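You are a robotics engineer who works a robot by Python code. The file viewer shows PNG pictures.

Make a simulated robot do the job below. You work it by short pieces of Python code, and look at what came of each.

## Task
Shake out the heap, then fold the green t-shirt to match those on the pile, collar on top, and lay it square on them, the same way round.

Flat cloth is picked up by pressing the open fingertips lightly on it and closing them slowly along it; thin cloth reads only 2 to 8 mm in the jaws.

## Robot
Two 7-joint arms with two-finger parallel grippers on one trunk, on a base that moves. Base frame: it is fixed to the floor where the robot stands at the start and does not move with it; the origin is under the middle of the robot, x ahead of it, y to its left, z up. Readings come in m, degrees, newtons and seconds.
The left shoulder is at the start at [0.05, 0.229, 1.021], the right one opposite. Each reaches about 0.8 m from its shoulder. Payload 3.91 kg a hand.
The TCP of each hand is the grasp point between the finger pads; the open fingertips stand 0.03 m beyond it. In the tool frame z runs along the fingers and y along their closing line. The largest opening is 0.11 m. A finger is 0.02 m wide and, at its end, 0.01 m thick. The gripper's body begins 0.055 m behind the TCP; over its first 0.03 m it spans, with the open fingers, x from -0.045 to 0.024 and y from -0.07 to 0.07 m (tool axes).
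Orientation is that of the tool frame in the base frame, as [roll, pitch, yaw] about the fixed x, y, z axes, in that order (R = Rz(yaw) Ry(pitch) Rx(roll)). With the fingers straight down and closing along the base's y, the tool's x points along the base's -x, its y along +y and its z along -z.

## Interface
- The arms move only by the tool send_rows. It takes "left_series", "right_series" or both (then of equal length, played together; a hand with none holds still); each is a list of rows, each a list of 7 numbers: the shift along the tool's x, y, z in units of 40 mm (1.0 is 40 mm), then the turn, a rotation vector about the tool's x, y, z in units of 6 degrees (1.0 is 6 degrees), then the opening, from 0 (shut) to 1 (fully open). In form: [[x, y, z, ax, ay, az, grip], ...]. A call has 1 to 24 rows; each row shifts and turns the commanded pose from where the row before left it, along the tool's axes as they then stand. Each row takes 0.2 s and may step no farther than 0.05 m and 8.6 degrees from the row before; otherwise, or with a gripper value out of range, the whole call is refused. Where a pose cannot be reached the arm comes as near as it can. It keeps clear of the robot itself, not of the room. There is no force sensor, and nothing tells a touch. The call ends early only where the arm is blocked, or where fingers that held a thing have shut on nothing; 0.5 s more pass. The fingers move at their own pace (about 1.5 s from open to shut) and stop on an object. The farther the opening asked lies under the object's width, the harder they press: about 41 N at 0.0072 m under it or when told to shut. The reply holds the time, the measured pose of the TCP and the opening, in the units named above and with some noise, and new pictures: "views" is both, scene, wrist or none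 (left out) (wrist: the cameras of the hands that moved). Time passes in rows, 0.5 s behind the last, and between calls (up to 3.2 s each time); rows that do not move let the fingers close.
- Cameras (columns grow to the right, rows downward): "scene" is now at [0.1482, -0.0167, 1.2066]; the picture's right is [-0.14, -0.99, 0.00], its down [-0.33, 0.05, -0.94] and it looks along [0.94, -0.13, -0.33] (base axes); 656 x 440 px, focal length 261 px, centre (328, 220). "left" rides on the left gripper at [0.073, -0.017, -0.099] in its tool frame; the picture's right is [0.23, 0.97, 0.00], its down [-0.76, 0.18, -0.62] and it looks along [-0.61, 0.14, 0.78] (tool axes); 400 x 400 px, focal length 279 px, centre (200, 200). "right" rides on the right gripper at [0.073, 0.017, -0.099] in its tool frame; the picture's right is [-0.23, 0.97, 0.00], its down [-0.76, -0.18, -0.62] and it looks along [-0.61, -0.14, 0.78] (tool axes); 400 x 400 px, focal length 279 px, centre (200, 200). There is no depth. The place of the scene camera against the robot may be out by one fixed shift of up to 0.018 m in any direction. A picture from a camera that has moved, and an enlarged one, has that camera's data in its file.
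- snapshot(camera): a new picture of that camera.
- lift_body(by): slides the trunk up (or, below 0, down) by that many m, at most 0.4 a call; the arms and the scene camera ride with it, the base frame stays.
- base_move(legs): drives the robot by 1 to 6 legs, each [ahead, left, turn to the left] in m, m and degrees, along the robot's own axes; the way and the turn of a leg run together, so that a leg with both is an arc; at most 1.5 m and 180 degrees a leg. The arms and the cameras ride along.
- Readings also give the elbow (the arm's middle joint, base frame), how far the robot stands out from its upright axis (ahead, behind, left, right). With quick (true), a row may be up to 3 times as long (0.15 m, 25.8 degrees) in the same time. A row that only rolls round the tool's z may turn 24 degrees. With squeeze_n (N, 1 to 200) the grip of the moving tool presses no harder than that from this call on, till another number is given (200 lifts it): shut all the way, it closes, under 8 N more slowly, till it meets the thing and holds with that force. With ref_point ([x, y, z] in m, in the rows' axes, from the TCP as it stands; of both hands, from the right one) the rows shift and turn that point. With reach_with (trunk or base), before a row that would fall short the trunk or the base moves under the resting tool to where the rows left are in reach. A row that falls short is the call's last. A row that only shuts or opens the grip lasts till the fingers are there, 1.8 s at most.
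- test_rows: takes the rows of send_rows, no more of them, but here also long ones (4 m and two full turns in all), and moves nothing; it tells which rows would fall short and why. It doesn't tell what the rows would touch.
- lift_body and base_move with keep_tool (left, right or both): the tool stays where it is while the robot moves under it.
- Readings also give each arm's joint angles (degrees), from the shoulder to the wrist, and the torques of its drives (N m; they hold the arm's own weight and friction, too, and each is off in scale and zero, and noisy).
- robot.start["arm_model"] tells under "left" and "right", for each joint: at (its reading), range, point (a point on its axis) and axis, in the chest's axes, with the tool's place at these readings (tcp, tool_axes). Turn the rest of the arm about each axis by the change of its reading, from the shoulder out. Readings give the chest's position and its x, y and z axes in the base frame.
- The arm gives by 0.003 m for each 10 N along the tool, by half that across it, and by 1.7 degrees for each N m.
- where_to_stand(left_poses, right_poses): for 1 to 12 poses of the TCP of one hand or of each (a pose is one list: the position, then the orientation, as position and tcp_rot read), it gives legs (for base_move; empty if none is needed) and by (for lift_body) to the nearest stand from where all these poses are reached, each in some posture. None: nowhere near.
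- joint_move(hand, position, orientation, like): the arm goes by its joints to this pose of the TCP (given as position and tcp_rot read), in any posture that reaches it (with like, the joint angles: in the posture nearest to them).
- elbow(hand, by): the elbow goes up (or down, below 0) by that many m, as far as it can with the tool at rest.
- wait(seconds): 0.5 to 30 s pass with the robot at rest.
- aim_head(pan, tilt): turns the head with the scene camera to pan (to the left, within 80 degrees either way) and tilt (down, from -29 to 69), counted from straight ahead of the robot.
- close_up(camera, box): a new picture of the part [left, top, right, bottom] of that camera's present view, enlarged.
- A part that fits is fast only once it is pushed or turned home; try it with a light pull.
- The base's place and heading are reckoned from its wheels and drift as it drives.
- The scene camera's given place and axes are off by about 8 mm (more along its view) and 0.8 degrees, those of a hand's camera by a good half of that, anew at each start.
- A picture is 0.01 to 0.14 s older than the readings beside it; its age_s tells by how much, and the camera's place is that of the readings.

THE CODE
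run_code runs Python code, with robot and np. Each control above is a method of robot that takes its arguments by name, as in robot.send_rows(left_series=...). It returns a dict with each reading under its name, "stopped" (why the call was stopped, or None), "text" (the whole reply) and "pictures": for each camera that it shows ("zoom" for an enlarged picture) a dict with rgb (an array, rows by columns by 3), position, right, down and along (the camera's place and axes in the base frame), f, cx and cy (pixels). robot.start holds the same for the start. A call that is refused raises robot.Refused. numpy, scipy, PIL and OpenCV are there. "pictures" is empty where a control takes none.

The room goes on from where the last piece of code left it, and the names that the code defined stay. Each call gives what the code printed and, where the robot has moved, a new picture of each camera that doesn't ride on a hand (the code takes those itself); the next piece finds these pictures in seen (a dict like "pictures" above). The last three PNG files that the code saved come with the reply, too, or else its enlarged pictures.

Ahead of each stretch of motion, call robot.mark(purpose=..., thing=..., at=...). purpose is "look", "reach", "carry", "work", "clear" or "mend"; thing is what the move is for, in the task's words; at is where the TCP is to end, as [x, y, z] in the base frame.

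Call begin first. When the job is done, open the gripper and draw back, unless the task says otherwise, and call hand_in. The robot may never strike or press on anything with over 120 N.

Request:
begin()

```text
The code runs in /workdir/runs/start0.
time_s: 0.0
left_position: [0.4017, 0.1008, 1.0906]
left_tcp_rot: [-179.9, -0.3, -180.0]
left_opening: 0.11
left_joint angles: [137.2, 27.1, -104.9, 90.9, -48.2, 97.9, -118.7]
left_joint torques: [10.66, -0.77, 4.97, -3.79, 0.0, -0.05, -0.02]
left_elbow: [0.2469, 0.3532, 1.2259]
right_position: [0.379, -0.1657, 1.1914]
right_tcp_rot: [179.5, 0.3, 180.0]
right_opening: 0.11
right_joint angles: [159.0, 26.5, -124.4, 80.5, -33.4, 105.5, -137.1]
right_joint torques: [8.46, -1.26, 3.35, -4.66, 0.08, 0.02, 0.01]
right_elbow: [0.1629, -0.352, 1.282]
trunk travel left (down, up): [-0.241, 0.262]
robot x, y, heading: [-0.0021, 0.0024, 0.2]
stands out: [0.45, 0.3, 0.42, 0.43]
chest position: [0.0, 0.0001, 1.0208]
chest axes: [[1.0, 0.0, 0.0], [0.0, 1.0, 0.0], [0.0, 0.0, 1.0]]
head pan, tilt: [-8.0, 19.2]
at 0 s; pictures: scene
```

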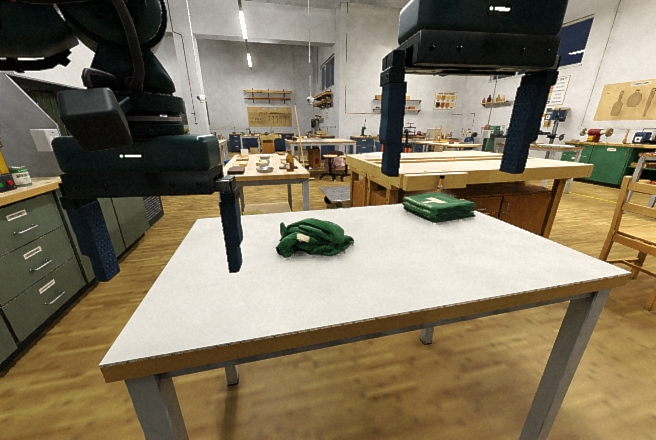

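```python
import numpy as np, json
from PIL import Image
s=robot.start
for k,v in s.items():
    if k not in('pictures','text'): print(k,v)
p=s['pictures']['scene']
print({k:v for k,v in p.items() if k!='rgb'})
z1=robot.close_up(camera='scene',box=[260,195,370,275])
z2=robot.close_up(camera='scene',box=[385,175,495,240])
Image.fromarray(z1['pictures']['zoom']['rgb']).save('z1.png')
Image.fromarray(z2['pictures']['zoom']['rgb']).save('z2.png')
print(z1['text'])
```

```text
stopped None
time_s 0.0
left_position [0.4017, 0.1008, 1.0906]
left_tcp_rot [-179.9, -0.3, -180.0]
left_opening 0.11
left_joint angles [137.2, 27.1, -104.9, 90.9, -48.2, 97.9, -118.7]
left_joint torques [10.66, -0.77, 4.97, -3.79, 0.0, -0.05, -0.02]
left_elbow [0.2469, 0.3532, 1.2259]
right_position [0.379, -0.1657, 1.1914]
right_tcp_rot [179.5, 0.3, 180.0]
right_opening 0.11
right_joint angles [159.0, 26.5, -124.4, 80.5, -33.4, 105.5, -137.1]
right_joint torques [8.46, -1.26, 3.35, -4.66, 0.08, 0.02, 0.01]
right_elbow [0.1629, -0.352, 1.282]
trunk travel left (down, up) [-0.241, 0.262]
robot x, y, heading [-0.0021, 0.0024, 0.2]
stands out [0.45, 0.3, 0.42, 0.43]
chest position [0.0, 0.0001, 1.0208]
chest axes [[1.0, 0.0, 0.0], [0.0, 1.0, 0.0], [0.0, 0.0, 1.0]]
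head pan, tilt [-8.0, 19.2]
arm_model {'left': {'at': [137.22, 27.06, -104.88, 90.95, -48.25, 97.95, -118.72], 'range': [[-66.0, 170.0], [-23.0, 147.0], [-147.0, 147.0], [2.0, 144.0], [-164.0, 164.0], [-115.0, 115.0], [-172.0, 172.0]], 'point': [[0.05, 0.1646, 0.0], [0.05, 0.229, 0.0], [0.1062, 0.2713, 0.0608], [0.2472, 0.3528, 0.2056], [0.3053, 0.2783, 0.2319], [0.4026, 0.1012, 0.26], [0.4023, 0.1011, 0.205]], 'axis': [[0.0, -1.0, 0.0], [-0.734, 0.0, 0.6792], [-0.6048, -0.4549, -0.6537], [0.6301, 0.2286, -0.7421], [-0.4769, 0.8681, -0.1375], [0.8767, 0.4809, -0.0048], [0.0046, 0.0016, 1.0]], 'slides': [False, False, False, False, False, False, False], 'tcp': [0.4017, 0.1009, 0.07], 'tool_axes': [[-1.0, -0.0004, 0.0046], [-0.0004, 1.0, -0.0016], [-0.0046, -0.0016, -1.0]]}, 'right': {'at': [158.97, 26.48, -124.43, 80.48, -33.41, 105.54, -137.06], 'range': [[-66.0, 170.0], [-23.0, 147.0], [-147.0, 147.0], [2.0, 144.0], [-164.0, 164.0], [-115.0, 115.0], [-172.0, 172.0]], 'point': [[0.05, -0.1646, 0.0], [0.05, -0.229, 0.0], [0.0799, -0.2705, 0.0777], [0.1628, -0.3525, 0.2618], [0.2345, -0.3009, 0.3044], [0.3781, -0.1674, 0.3608], [0.3783, -0.1669, 0.3058]], 'axis': [[0.0, -1.0, 0.0], [0.9334, 0.0, -0.3589], [0.3213, -0.4459, 0.8355], [-0.6794, 0.5061, 0.5313], [0.7038, 0.6544, 0.2766], [-0.6815, 0.7318, 0.0026], [0.0048, 0.008, -1.0]], 'slides': [False, False, False, False, False, False, False], 'tcp': [0.379, -0.1659, 0.1708], 'tool_axes': [[-1.0, -0.0003, -0.0048], [-0.0003, 1.0, 0.008], [0.0048, 0.008, -1.0]]}}
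{'position': array([ 0.1482, -0.0167,  1.2066]), 'right': array([-0.1386, -0.9903,  0.    ]), 'down': array([-0.3255,  0.0456, -0.9444]), 'along': array([ 0.9353, -0.1309, -0.3287]), 'f': 261.2, 'cx': 328.0, 'cy': 220.0, 'age_s': 0.033}
5.50 times; it has an f, cx and cy of its own
at 0 s; pictures: z1.png, z2.png
```

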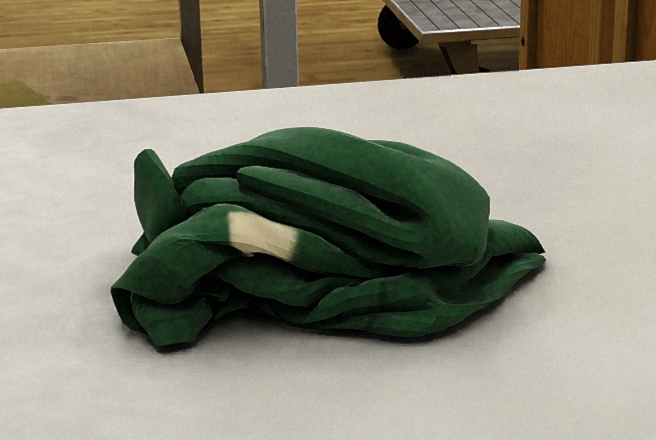

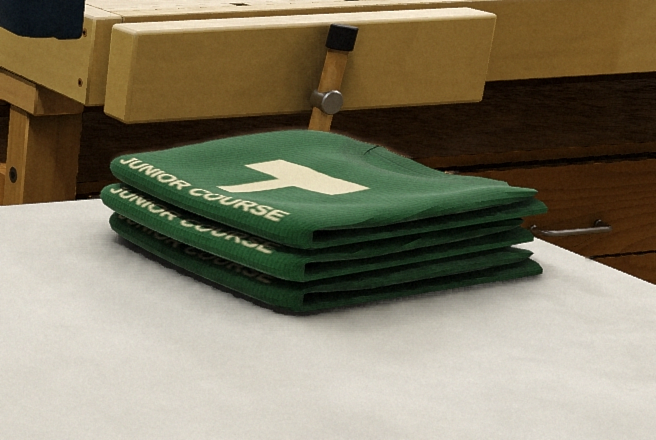

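```python
def ray(p,u,v):
    d=p['along']+p['right']*(u-p['cx'])/p['f']+p['down']*(v-p['cy'])/p['f']
    return d/np.linalg.norm(d)
def bp(p,u,v,z):
    d=ray(p,u,v); t=(z-p['position'][2])/d[2]
    return p['position']+t*d
def proj(p,X):
    X=np.asarray(X,float)-p['position']
    z=X@p['along']
    return np.stack([p['cx']+p['f']*(X@p['right'])/z,p['cy']+p['f']*(X@p['down'])/z],-1)
def tri(obs):
    A=np.zeros((3,3));b=np.zeros(3)
    for p,u,v in obs:
        d=ray(p,u,v);M=np.eye(3)-np.outer(d,d);A+=M;b+=M@p['position']
    X=np.linalg.solve(A,b)
    return X,[np.round(proj(p,X)-[u,v],1) for p,u,v in obs]
np.set_printoptions(precision=4,suppress=True)
P0=s['pictures']['scene']
for z in (0.7,0.75,0.8,0.85):
    print(z,[bp(P0,u,v,z)[:2] for u,v in [(100,365),(631,272),(197,219),(402,204),(315,245),(438,215)]])
l=robot.snapshot(camera='left');r=robot.snapshot(camera='right')
L0=l['pictures']['left'];R0=r['pictures']['right']
Image.fromarray(np.hstack([L0['rgb'],R0['rgb']])).resize((1600,800),Image.LANCZOS).save('lr.png')
Image.fromarray(P0['rgb']).resize((1640,1100),Image.LANCZOS).save('sc.png')
```

```text
0.7 [array([0.6682, 0.434 ]), array([ 0.844 , -1.2624]), array([1.716, 0.553]), array([ 1.8614, -0.7915]), array([ 1.2495, -0.1101]), array([ 1.5886, -0.9118])]
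0.75 [array([0.6169, 0.3895]), array([ 0.7754, -1.1395]), array([1.5613, 0.4968]), array([ 1.6923, -0.715 ]), array([ 1.1408, -0.1009]), array([ 1.4464, -0.8234])]
0.8 [array([0.5656, 0.345 ]), array([ 0.7067, -1.0165]), array([1.4065, 0.4406]), array([ 1.5233, -0.6386]), array([ 1.0321, -0.0916]), array([ 1.3042, -0.7351])]
0.85 [array([0.5143, 0.3005]), array([ 0.638 , -0.8936]), array([1.2518, 0.3843]), array([ 1.3542, -0.5621]), array([ 0.9234, -0.0824]), array([ 1.1621, -0.6468])]
at 0 s; pictures: lr.png, sc.png
```

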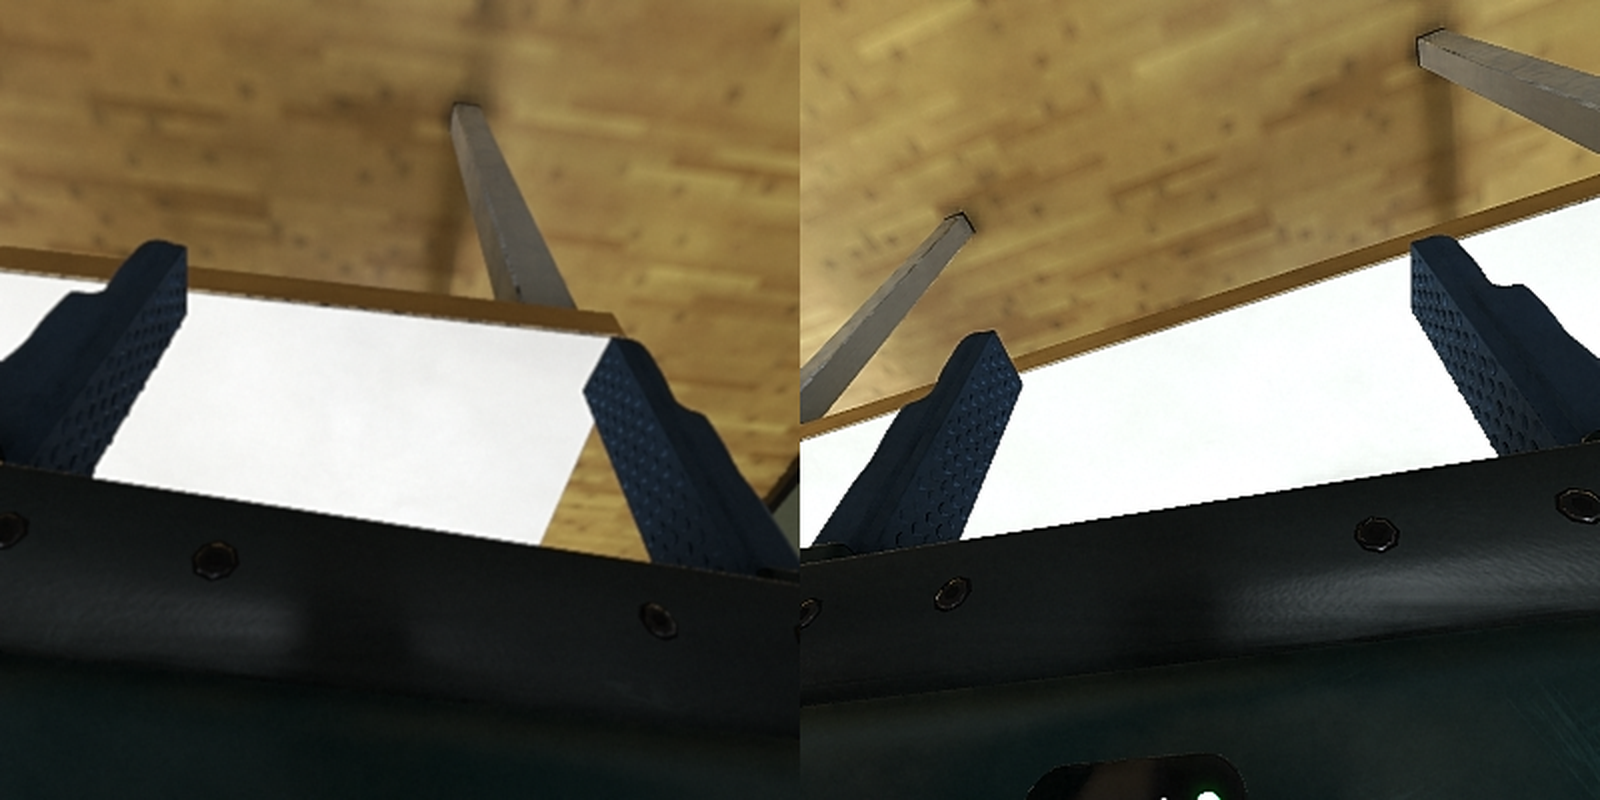

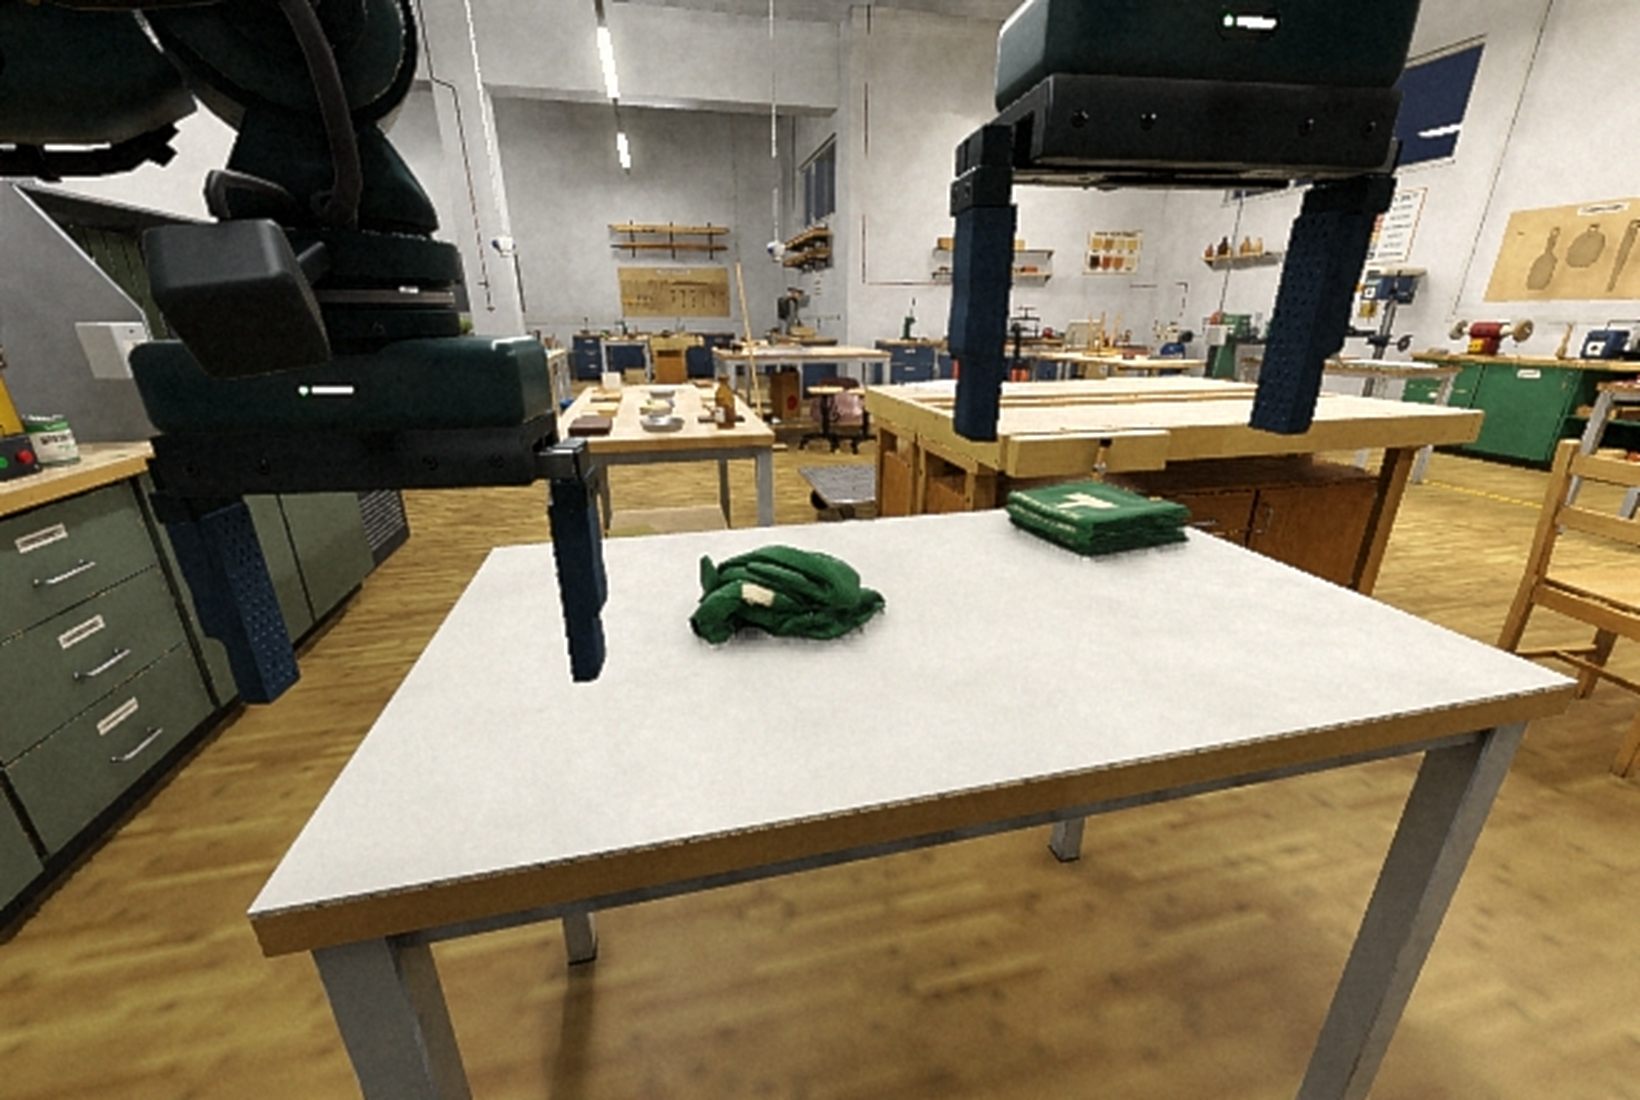

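```python
print(tri([(P0,265/2.5,956/2.5),(L0,612/2,314/2)]))
print(tri([(P0,248/2.5,913/2.5),(L0,626/2,338/2)]))
for z in (0.74,0.76,0.78,0.8,0.82,0.84,0.86,0.88,0.9):
    a=bp(P0,248/2.5,913/2.5,z);b=bp(P0,1577/2.5,683/2.5,z)
    n=np.array([-(b-a)[1],(b-a)[0],0]);n/=np.linalg.norm(n)
    pts=[bp(L0,0,274/2,z),bp(L0,600/2,336/2,z),bp(R0,(1030-800)/2,373/2,z),bp(R0,(1599-800)/2,196/2,z),bp(R0,0,441/2,z)]
    print(z,a,b,[round(float((q-a)@n),4) for q in pts])
```

```text
(array([0.4843, 0.2743, 0.845 ]), [array([ 0.7, -0.2]), array([ 0.6, -0. ])])
(array([0.4814, 0.2715, 0.882 ]), [array([ 1.2, -0.3]), array([ 1.1, -0.1])])
0.74 [0.6269 0.3997 0.74  ] [ 0.7825 -1.1537  0.74  ] [-0.0686, -0.0771, -0.0625, -0.0706, -0.0633]
0.76 [0.6063 0.3819 0.76  ] [ 0.7553 -1.1049  0.76  ] [-0.058, -0.066, -0.0517, -0.0595, -0.0524]
0.78 [0.5858 0.364  0.78  ] [ 0.7281 -1.0562  0.78  ] [-0.0473, -0.055, -0.0409, -0.0484, -0.0416]
0.8 [0.5653 0.3462 0.8   ] [ 0.7009 -1.0075  0.8   ] [-0.0367, -0.044, -0.0301, -0.0372, -0.0307]
0.82 [0.5448 0.3283 0.82  ] [ 0.6738 -0.9587  0.82  ] [-0.0261, -0.033, -0.0193, -0.0261, -0.0199]
0.84 [0.5243 0.3105 0.84  ] [ 0.6466 -0.91    0.84  ] [-0.0154, -0.022, -0.0084, -0.015, -0.0091]
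0.86 [0.5038 0.2926 0.86  ] [ 0.6194 -0.8613  0.86  ] [-0.0048, -0.011, 0.0024, -0.0039, 0.0018]
0.88 [0.4832 0.2748 0.88  ] [ 0.5922 -0.8125  0.88  ] [0.0059, 0.0, 0.0132, 0.0072, 0.0126]
0.9 [0.4627 0.2569 0.9   ] [ 0.565  -0.7638  0.9   ] [0.0165, 0.0111, 0.024, 0.0183, 0.0235]
at 0 s; pictures: none, as the robot has not moved
```

```python
Z1=z1['pictures']['zoom'];Z2=z2['pictures']['zoom']
H=0.872
print('table',[bp(P0,u/2.5,v/2.5,H) for u,v in [(248,913),(1577,683),(493,547),(1003,509),(1190,527)]])
print('pile bottom',[bp(Z2,u,v,H+0.003) for u,v in [(297,314),(543,274),(110,241)]])
for h in (0.05,0.06,0.07):print('pile top',h,[bp(Z2,u,v,H+h) for u,v in [(310,232),(537,192),(112,158),(325,130)]])
print('heap',[bp(Z1,u,v,H+0.005) for u,v in [(160,350),(420,340),(545,262),(112,300)]])
z3=robot.close_up(camera='scene',box=[400,185,480,230]);Z3=z3['pictures']['zoom']
Image.fromarray(Z3['rgb']).resize((Z3['rgb'].shape[1]*2,Z3['rgb'].shape[0]*2),Image.LANCZOS).save('z3.png')
```

```text
table [array([0.4915, 0.2819, 0.872 ]), array([ 0.6031, -0.832 ,  0.872 ]), array([1.1862, 0.3596, 0.872 ]), array([ 1.287 , -0.5275,  0.872 ]), array([ 1.1315, -0.8023,  0.872 ])]
pile bottom [array([ 0.9998, -0.5379,  0.875 ]), array([ 1.051 , -0.7431,  0.875 ]), array([ 1.1628, -0.4851,  0.875 ])]
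pile top 0.05 [array([ 1.0197, -0.551 ,  0.922 ]), array([ 1.0864, -0.7549,  0.922 ]), array([ 1.217 , -0.5053,  0.922 ]), array([ 1.28  , -0.7109,  0.922 ])]
pile top 0.06 [array([ 0.9891, -0.5322,  0.932 ]), array([ 1.0534, -0.729 ,  0.932 ]), array([ 1.1795, -0.4881,  0.932 ]), array([ 1.2402, -0.6865,  0.932 ])]
pile top 0.07 [array([ 0.9585, -0.5134,  0.942 ]), array([ 1.0205, -0.7031,  0.942 ]), array([ 1.1419, -0.4709,  0.942 ]), array([ 1.2004, -0.6621,  0.942 ])]
heap [array([0.7887, 0.0121, 0.877 ]), array([ 0.7815, -0.1156,  0.877 ]), array([ 0.8652, -0.1991,  0.877 ]), array([0.8491, 0.0381, 0.877 ])]
at 0 s; pictures: z3.png
```

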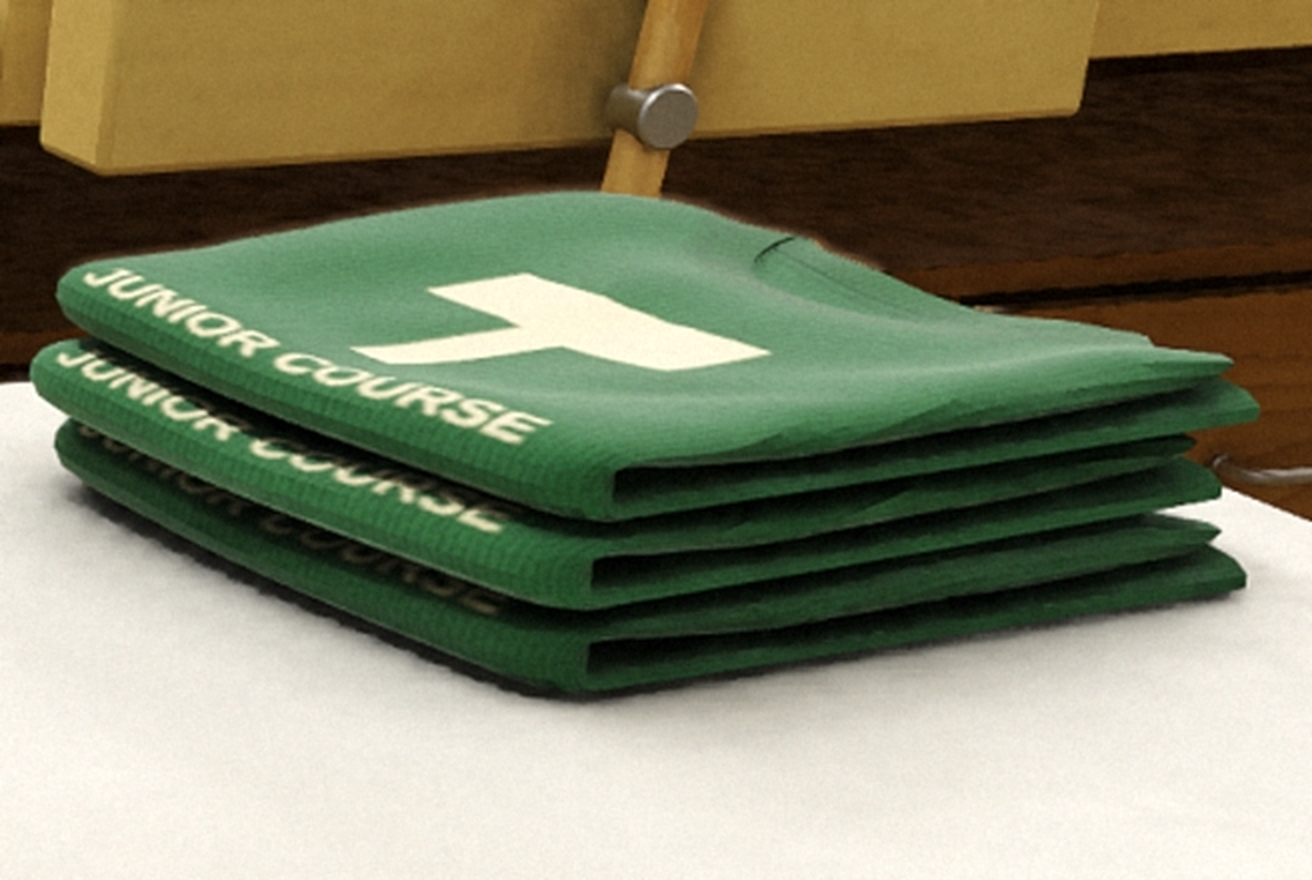

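```python
from scipy.spatial.transform import Rotation as Rot, Slerp
import cv2
ST=dict(robot.start)
def upd(r):
    for k,v in r.items():
        if k not in('pictures','text'): ST[k]=v
    return r
def brief():
    print({k:ST[k] for k in ['stopped','time_s','left_position','left_tcp_rot','left_opening','right_position','right_tcp_rot','right_opening','robot x, y, heading','chest position']})
robot.mark(purpose='look',thing='heap',at=[0.40,0.10,1.33])
r=upd(robot.lift_body(by=0.24))
r=upd(robot.aim_head(pan=0,tilt=55))
print(r['text'])
P1=r['pictures']['scene']
```

```text
time_s: 5.0
left_position: [0.402, 0.1008, 1.3302]
left_tcp_rot: [-179.9, -0.3, -180.0]
left_opening: 0.11
left_joint angles: [137.1, 27.1, -104.8, 90.9, -48.3, 98.0, -118.7]
left_joint torques: [10.69, -0.81, 4.91, -3.92, 0.02, -0.05, -0.03]
left_elbow: [0.2479, 0.3529, 1.4658]
right_position: [0.379, -0.1657, 1.431]
right_tcp_rot: [179.5, 0.3, 180.0]
right_opening: 0.11
right_joint angles: [159.0, 26.5, -124.5, 80.5, -33.4, 105.5, -137.1]
right_joint torques: [8.56, -1.41, 3.38, -4.79, 0.07, 0.02, 0.0]
right_elbow: [0.1631, -0.3521, 1.522]
trunk travel left (down, up): [-0.481, 0.022]
robot x, y, heading: [-0.0021, 0.0024, 0.2]
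stands out: [0.45, 0.3, 0.42, 0.43]
chest position: [-0.0001, 0.0001, 1.2606]
chest axes: [[1.0, 0.0, 0.0], [0.0, 1.0, 0.0], [0.0, 0.0, 1.0]]
head pan, tilt: [0.1, 55.0]
at 5 s; pictures: scene
```

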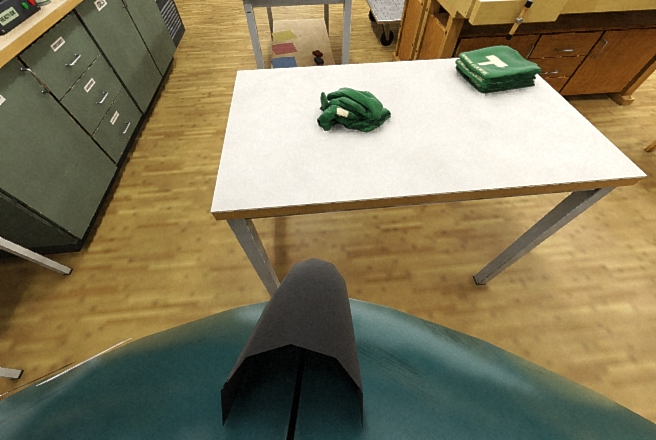

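```python
print({k:v for k,v in P1.items() if k!='rgb'})
def zoom(box,cam='scene',name=None,scale=1):
    z=robot.close_up(camera=cam,box=[float(b) for b in box])['pictures']['zoom']
    if name:
        im=Image.fromarray(z['rgb'])
        if scale!=1: im=im.resize((int(im.width*scale),int(im.height*scale)),Image.LANCZOS)
        im.save(name)
    return z
Za=zoom([300,72,410,146],name='a.png',scale=2)
Zb=zoom([440,30,550,104],name='b.png',scale=2)
Image.fromarray(P1['rgb']).resize((1640,1100),Image.LANCZOS).save('sc.png')
```

```text
{'position': array([0.1177, 0.0001, 1.3791]), 'right': array([ 0.0013, -1.    ,  0.    ]), 'down': array([-0.8195, -0.0011, -0.5731]), 'along': array([ 0.5731,  0.0007, -0.8195]), 'f': 261.2, 'cx': 328.0, 'cy': 220.0, 'age_s': 0.04}
at 5 s; pictures: a.png, b.png, sc.png
```

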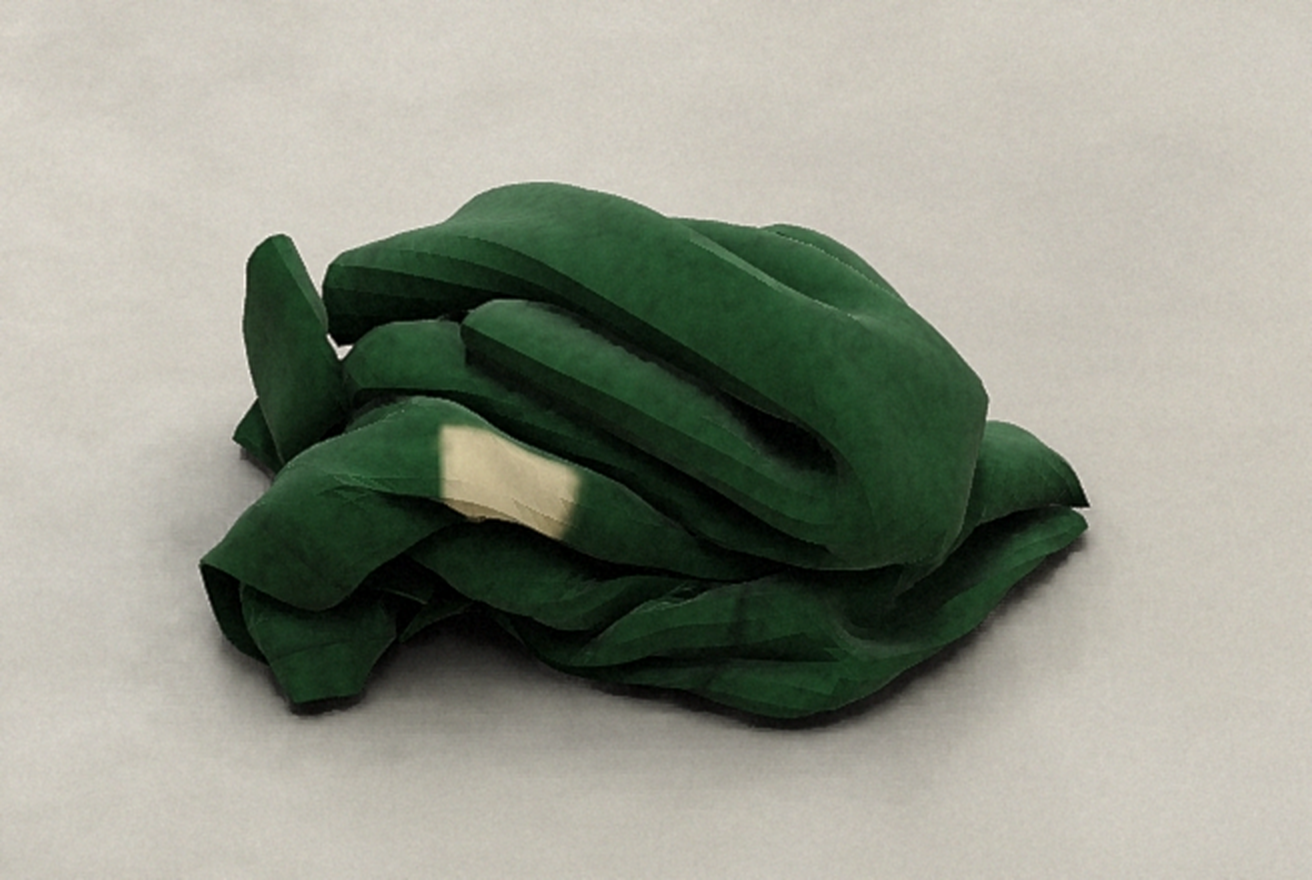

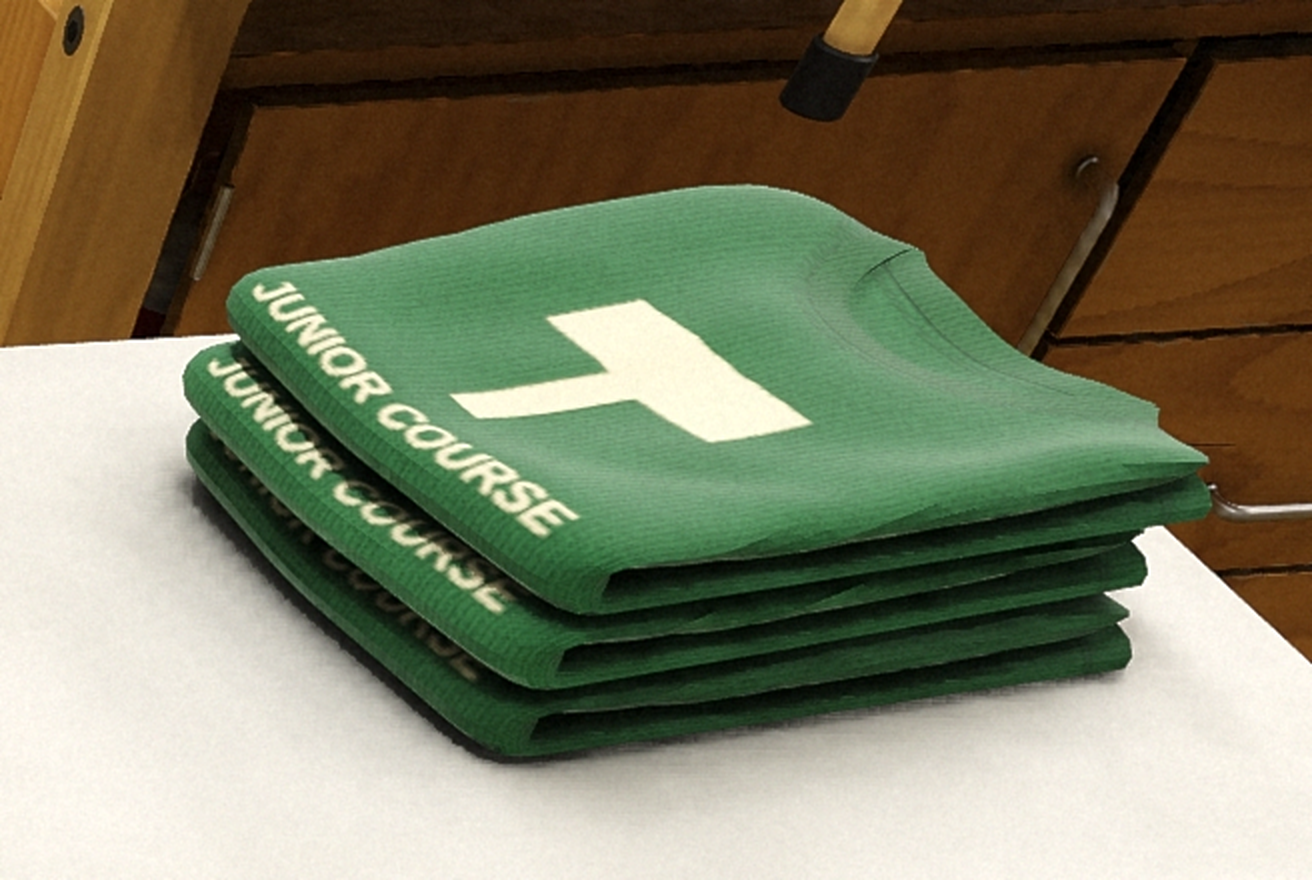

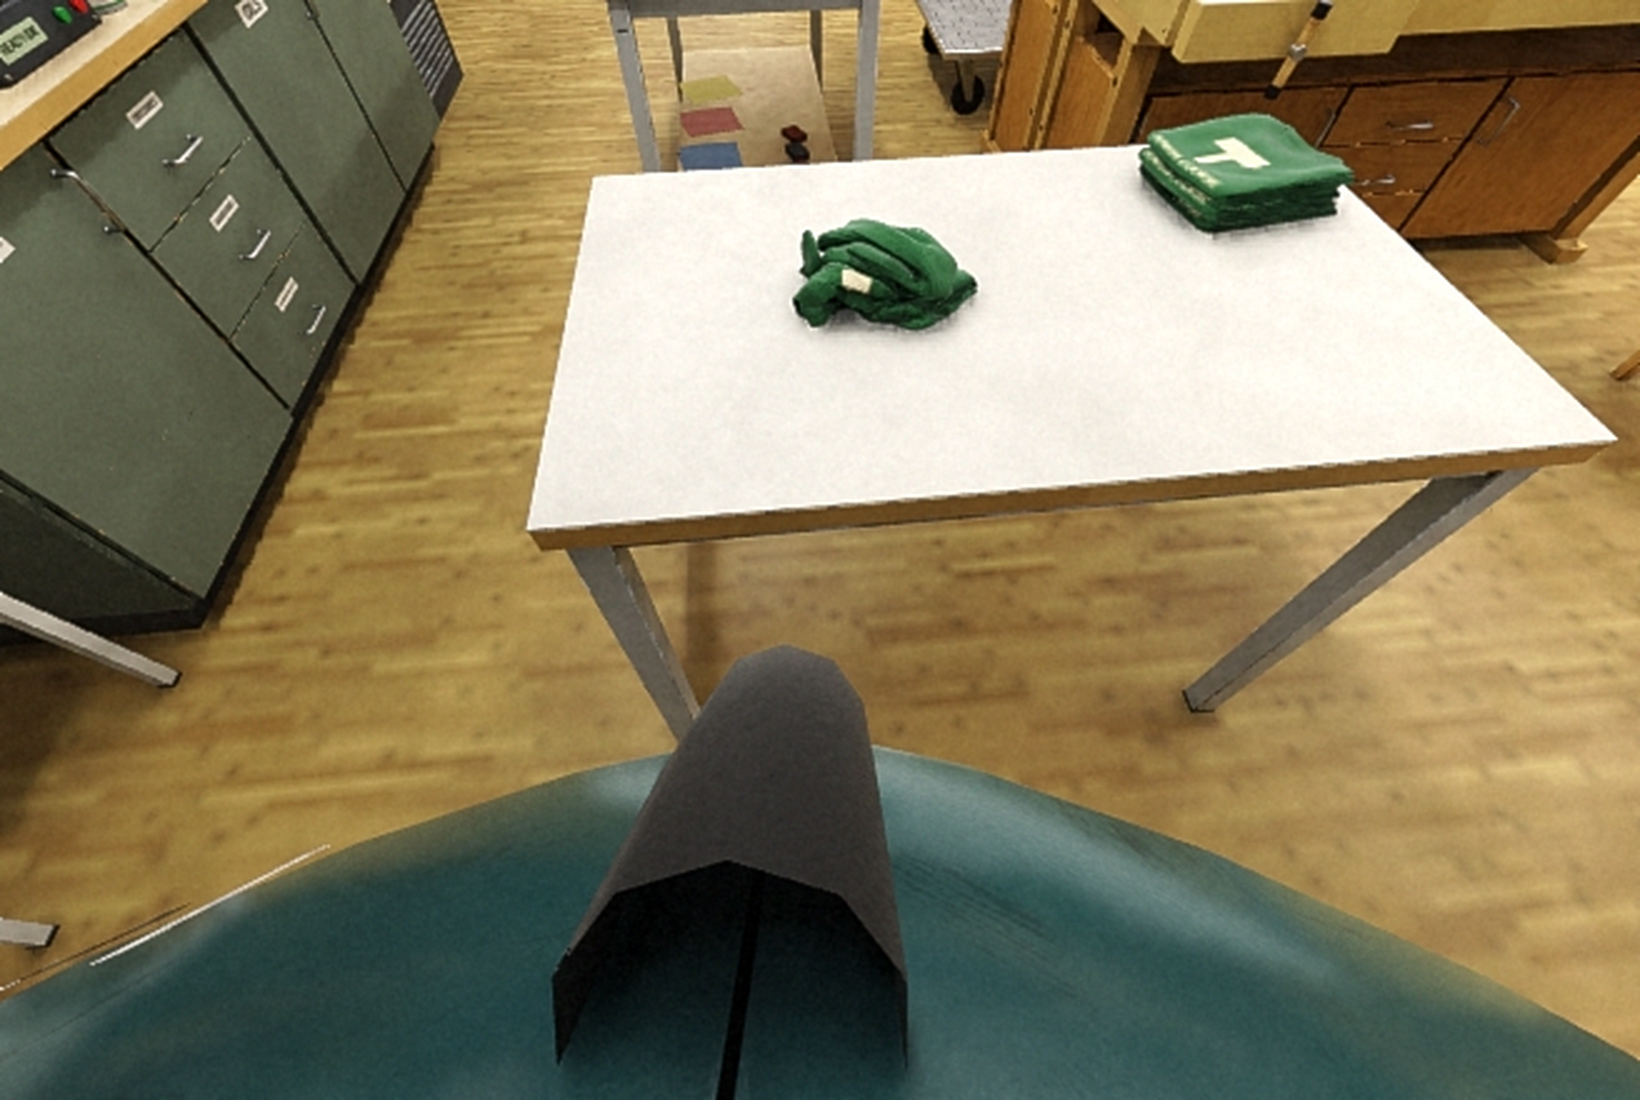

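```python
for a,b in [((248,913),(527,530)),((1577,683),(1616,439)),((493,547),(594,177))]:
    print(tri([(P0,a[0]/2.5,a[1]/2.5),(P1,b[0]/2.5,b[1]/2.5)]))
print('pile')
for n,a,b in [('T1',(428,290),(547,317)),('T2',(527,273),(642,299)),('T3',(770,352),(811,424)),('T4',(353,349),(451,394)),('collar far',(795,237),(917,250)),('tip',(1233,360),(1208,460)),('slot',(612,472),(608,573)),('slot3',(590,645),(540,718)),('bot right',(1246,585),(1130,665))]:
    print(n,tri([(Z3,a[0]/2,a[1]/2),(Zb,b[0]/2,b[1]/2)]))
print('heap')
for n,a,b in [('cuff',(111,288),(201,566)),('ptr',(545,252),(1088,506)),('w',(229,212),(442,427)),('up',(149,149),(280,234))]:
    print(n,tri([(Z1,a[0],a[1]),(Za,b[0]/2,b[1]/2)]))
print([bp(P1,u/2.5,v/2.5,0.872) for u,v in [(527,530),(1616,439),(594,177),(1140,145),(1350,188)]])
print('floor',[bp(P1,u/2.5,v/2.5,0) for u,v in [(1200,710),(1615,378),(1565,262),(985,152),(200,628),(175,685),(50,940)]])
print('floor0',[bp(P0,u/2.5,v/2.5,0) for u,v in [(1632,780),(1585,695),(1065,860),(582,962)]])
```

```text
(array([0.5019, 0.29  , 0.8625]), [array([ 0.6, -0.4]), array([-0.2,  0.2])])
(array([ 0.6487, -0.9097,  0.84  ]), [array([-1.1, -0.4]), array([0.6, 0.5])])
(array([1.1922, 0.3603, 0.8705]), [array([ 0.4, -0.1]), array([-0.3,  0.1])])
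pile
T1 (array([ 1.2152, -0.6098,  0.9131]), [array([-1.4, -0.1]), array([1.1, 0.3])])
T2 (array([ 1.2256, -0.644 ,  0.9141]), [array([-1.6, -0.2]), array([1.3, 0.4])])
T3 (array([ 1.1441, -0.6677,  0.9126]), [array([-0.9, -0.1]), array([0.6, 0.2])])
T4 (array([ 1.1662, -0.5635,  0.9114]), [array([-1.7, -0.2]), array([1.4, 0.4])])
collar far (array([ 1.2779, -0.7582,  0.9077]), [array([0.5, 0.1]), array([-0.5, -0. ])])
tip (array([ 1.1207, -0.7812,  0.9126]), [array([-2.2, -0.4]), array([1.6, 0.6])])
slot (array([ 1.0579, -0.5751,  0.9099]), [array([-1.3, -0.2]), array([0.9, 0.3])])
slot3 (array([ 1.0573, -0.5759,  0.8663]), [array([-0.6, -0.1]), array([0.4, 0.2])])
bot right (array([ 1.1125, -0.7914,  0.8536]), [array([-1.3, -0.2]), array([0.9, 0.4])])
heap
cuff (array([0.855 , 0.0378, 0.8814]), [array([ 1.7, -0.4]), array([-1.6,  0.3])])
ptr (array([ 0.915 , -0.2121,  0.8606]), [array([ 0.8, -0. ]), array([-0.9, -0. ])])
w (array([ 0.8578, -0.0258,  0.92  ]), [array([ 1.4, -0.2]), array([-1.4,  0.2])])
up (array([0.9256, 0.0167, 0.9336]), [array([ 1.6, -0.3]), array([-1.6,  0.3])])
[array([0.4956, 0.2843, 0.872 ]), array([ 0.6191, -0.8553,  0.872 ]), array([1.1901, 0.3581, 0.872 ]), array([ 1.3001, -0.5339,  0.872 ]), array([ 1.157 , -0.8188,  0.872 ])]
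floor [array([ 0.6537, -0.8353,  0.    ]), array([ 1.7485, -2.5093,  0.    ]), array([ 2.3954, -2.7732,  0.    ]), array([ 3.2646, -0.737 ,  0.    ]), array([0.8538, 1.4756, 0.    ]), array([0.7093, 1.4531, 0.    ]), array([0.2152, 1.3999, 0.    ])]
floor0 [array([ 1.331 , -2.4729,  0.    ]), array([ 1.7184, -2.8873,  0.    ]), array([ 1.2799, -0.7633,  0.    ]), array([1.1667, 0.3211, 0.    ])]
at 5 s; pictures: none, as the robot has not moved
```

```python
robot.mark(purpose='reach',thing='heap',at=[0.61,-0.03,1.33])
r=upd(robot.base_move(legs=[[0.22,-0.185,6.0]]))
P2=r['pictures']['scene']
brief()
print({k:v for k,v in P2.items() if k!='rgb'})
c=proj(P2,[0.89,-0.09,0.9]);print(c)
Zc=zoom([c[0]-66,c[1]-44,c[0]+66,c[1]+44],name='a.png',scale=2)
l=robot.snapshot(camera='left');rr=robot.snapshot(camera='right')
L2=l['pictures']['left'];R2=rr['pictures']['right']
Image.fromarray(np.hstack([L2['rgb'],R2['rgb']])).resize((1600,800),Image.LANCZOS).save('lr.png')
Image.fromarray(P2['rgb']).resize((1640,1100),Image.LANCZOS).save('sc.png')
```

```text
{'stopped': None, 'time_s': 7.6, 'left_position': [0.6215, -0.036, 1.3302], 'left_tcp_rot': [-179.9, -0.3, -174.4], 'left_opening': 0.11, 'right_position': [0.6246, -0.3037, 1.431], 'right_tcp_rot': [179.5, 0.3, -174.4], 'right_opening': 0.11, 'robot x, y, heading': [0.2287, -0.1743, 5.5], 'chest position': [0.2312, -0.1755, 1.2607]}
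{'position': array([ 0.3485, -0.1641,  1.379 ]), 'right': array([ 0.0985, -0.9951, -0.0003]), 'down': array([-0.8159, -0.0806, -0.5725]), 'along': array([ 0.5697,  0.0566, -0.8199]), 'f': 261.2, 'cx': 328.0, 'cy': 220.0, 'age_s': 0.032}
[320.4999 155.7367]
at 8 s; pictures: scene, a.png, lr.png, sc.png
```

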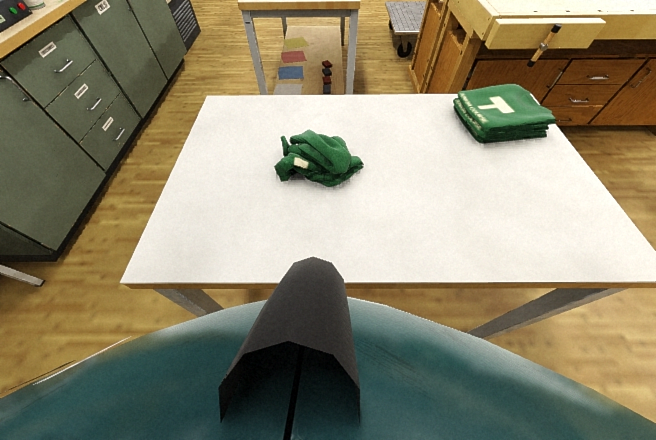

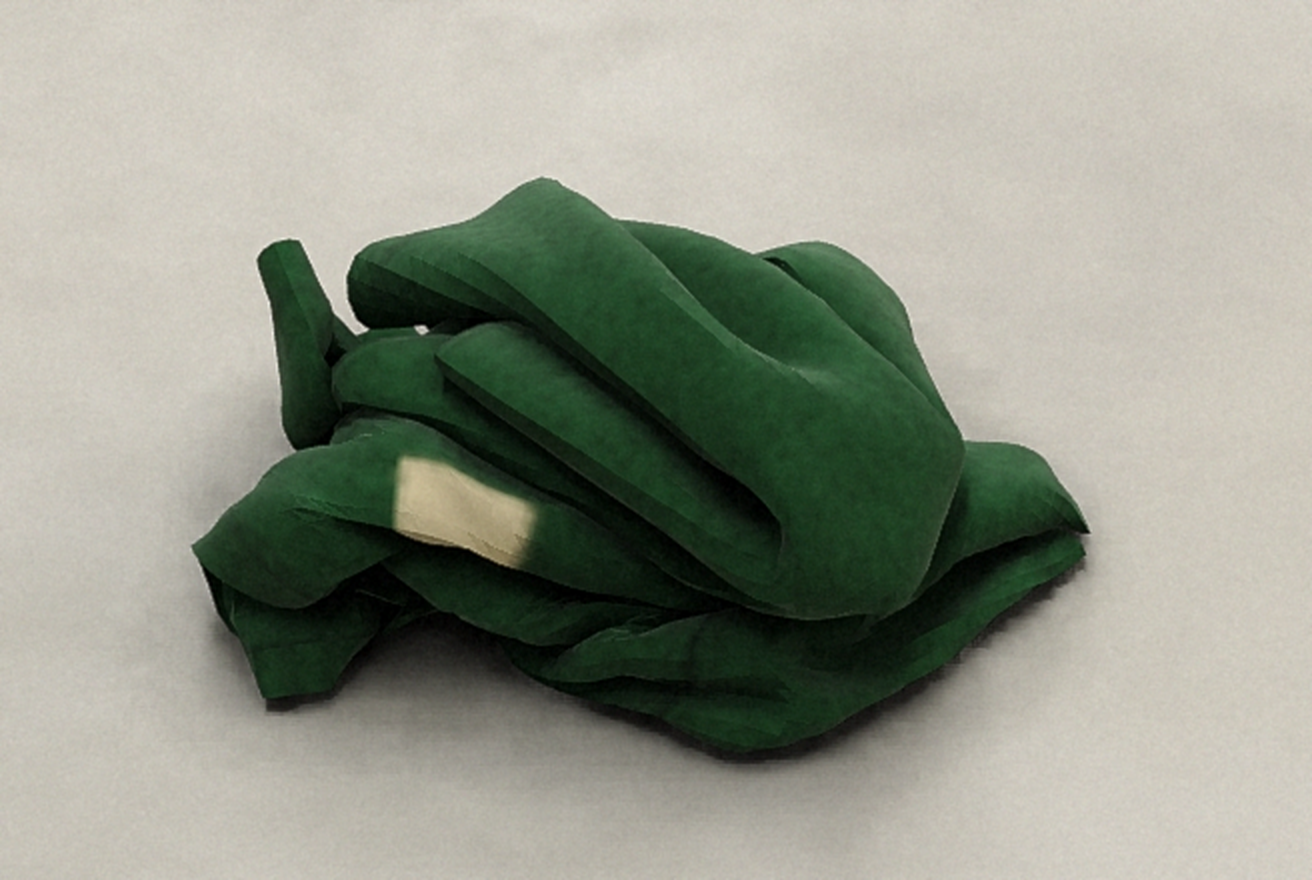

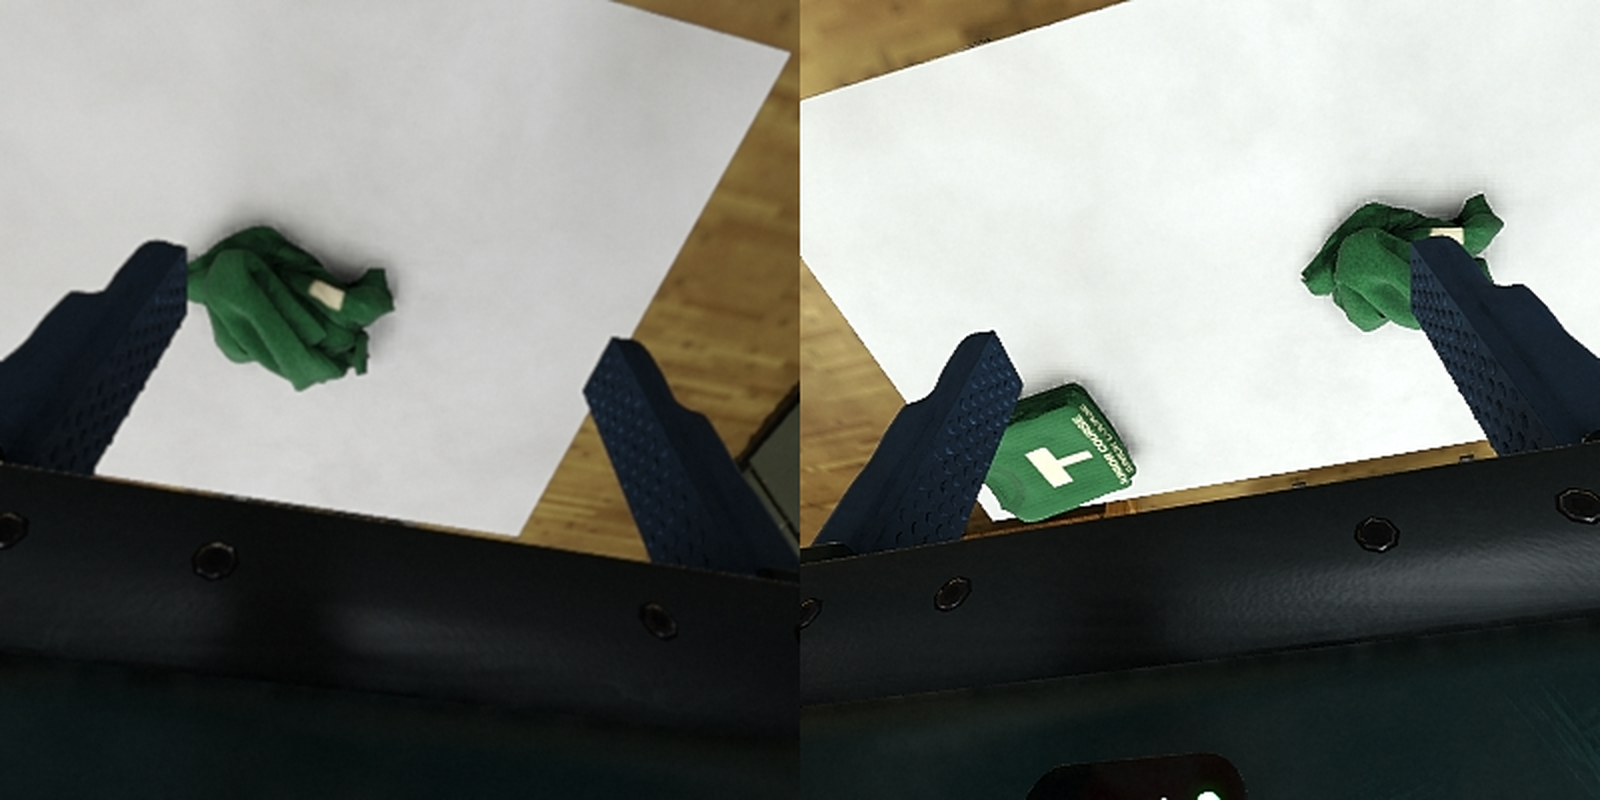

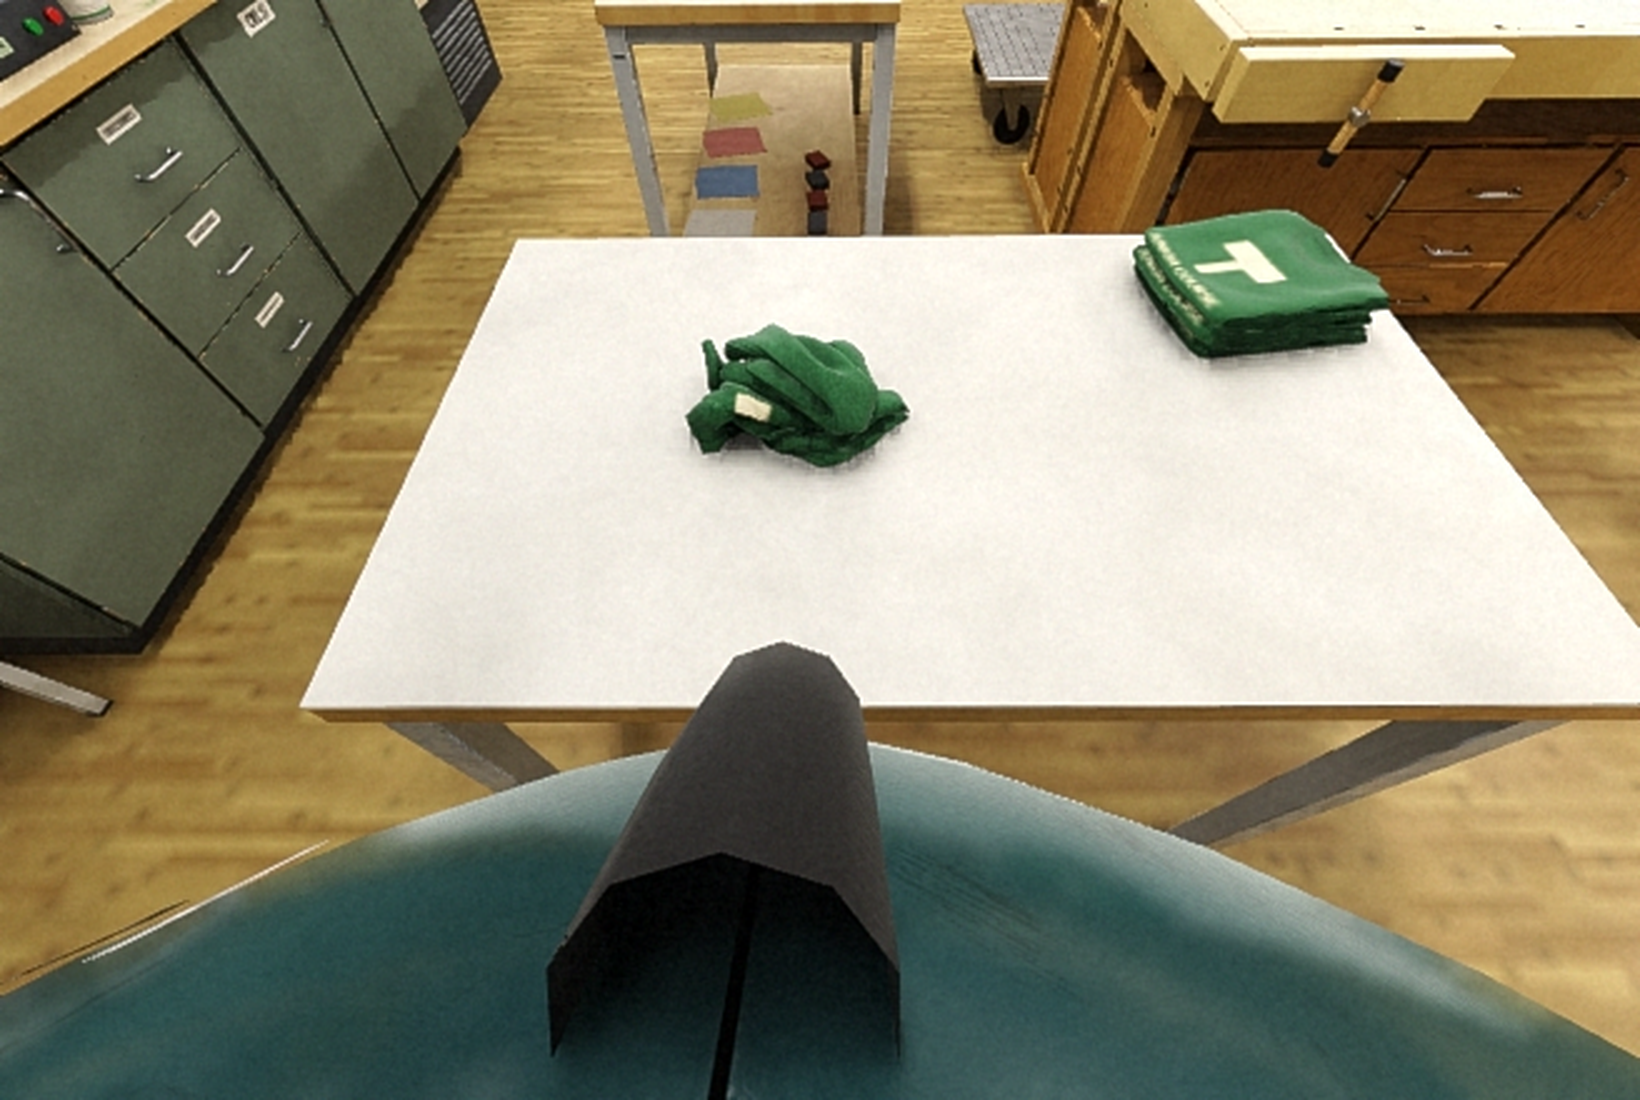

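```python
def enh(rgb,g=0.6):
    x=(rgb/255.)**g
    return (x*255).astype(np.uint8)
def show(z,name,scale=1,g=0.7):
    im=Image.fromarray(enh(z['rgb'],g))
    if scale!=1: im=im.resize((int(im.width*scale),int(im.height*scale)),Image.LANCZOS)
    im.save(name)
ZL=zoom([85,95,205,215],'left');show(ZL,'a.png',2.5)
ZR=zoom([240,70,360,190],'right');show(ZR,'b.png',2.5)
ZRp=zoom([80,178,180,278],'right');show(ZRp,'c.png',2.5,1)
print(ZL['rgb'].shape)
```

```text
(400, 400, 3)
at 8 s; pictures: a.png, b.png, c.png
```

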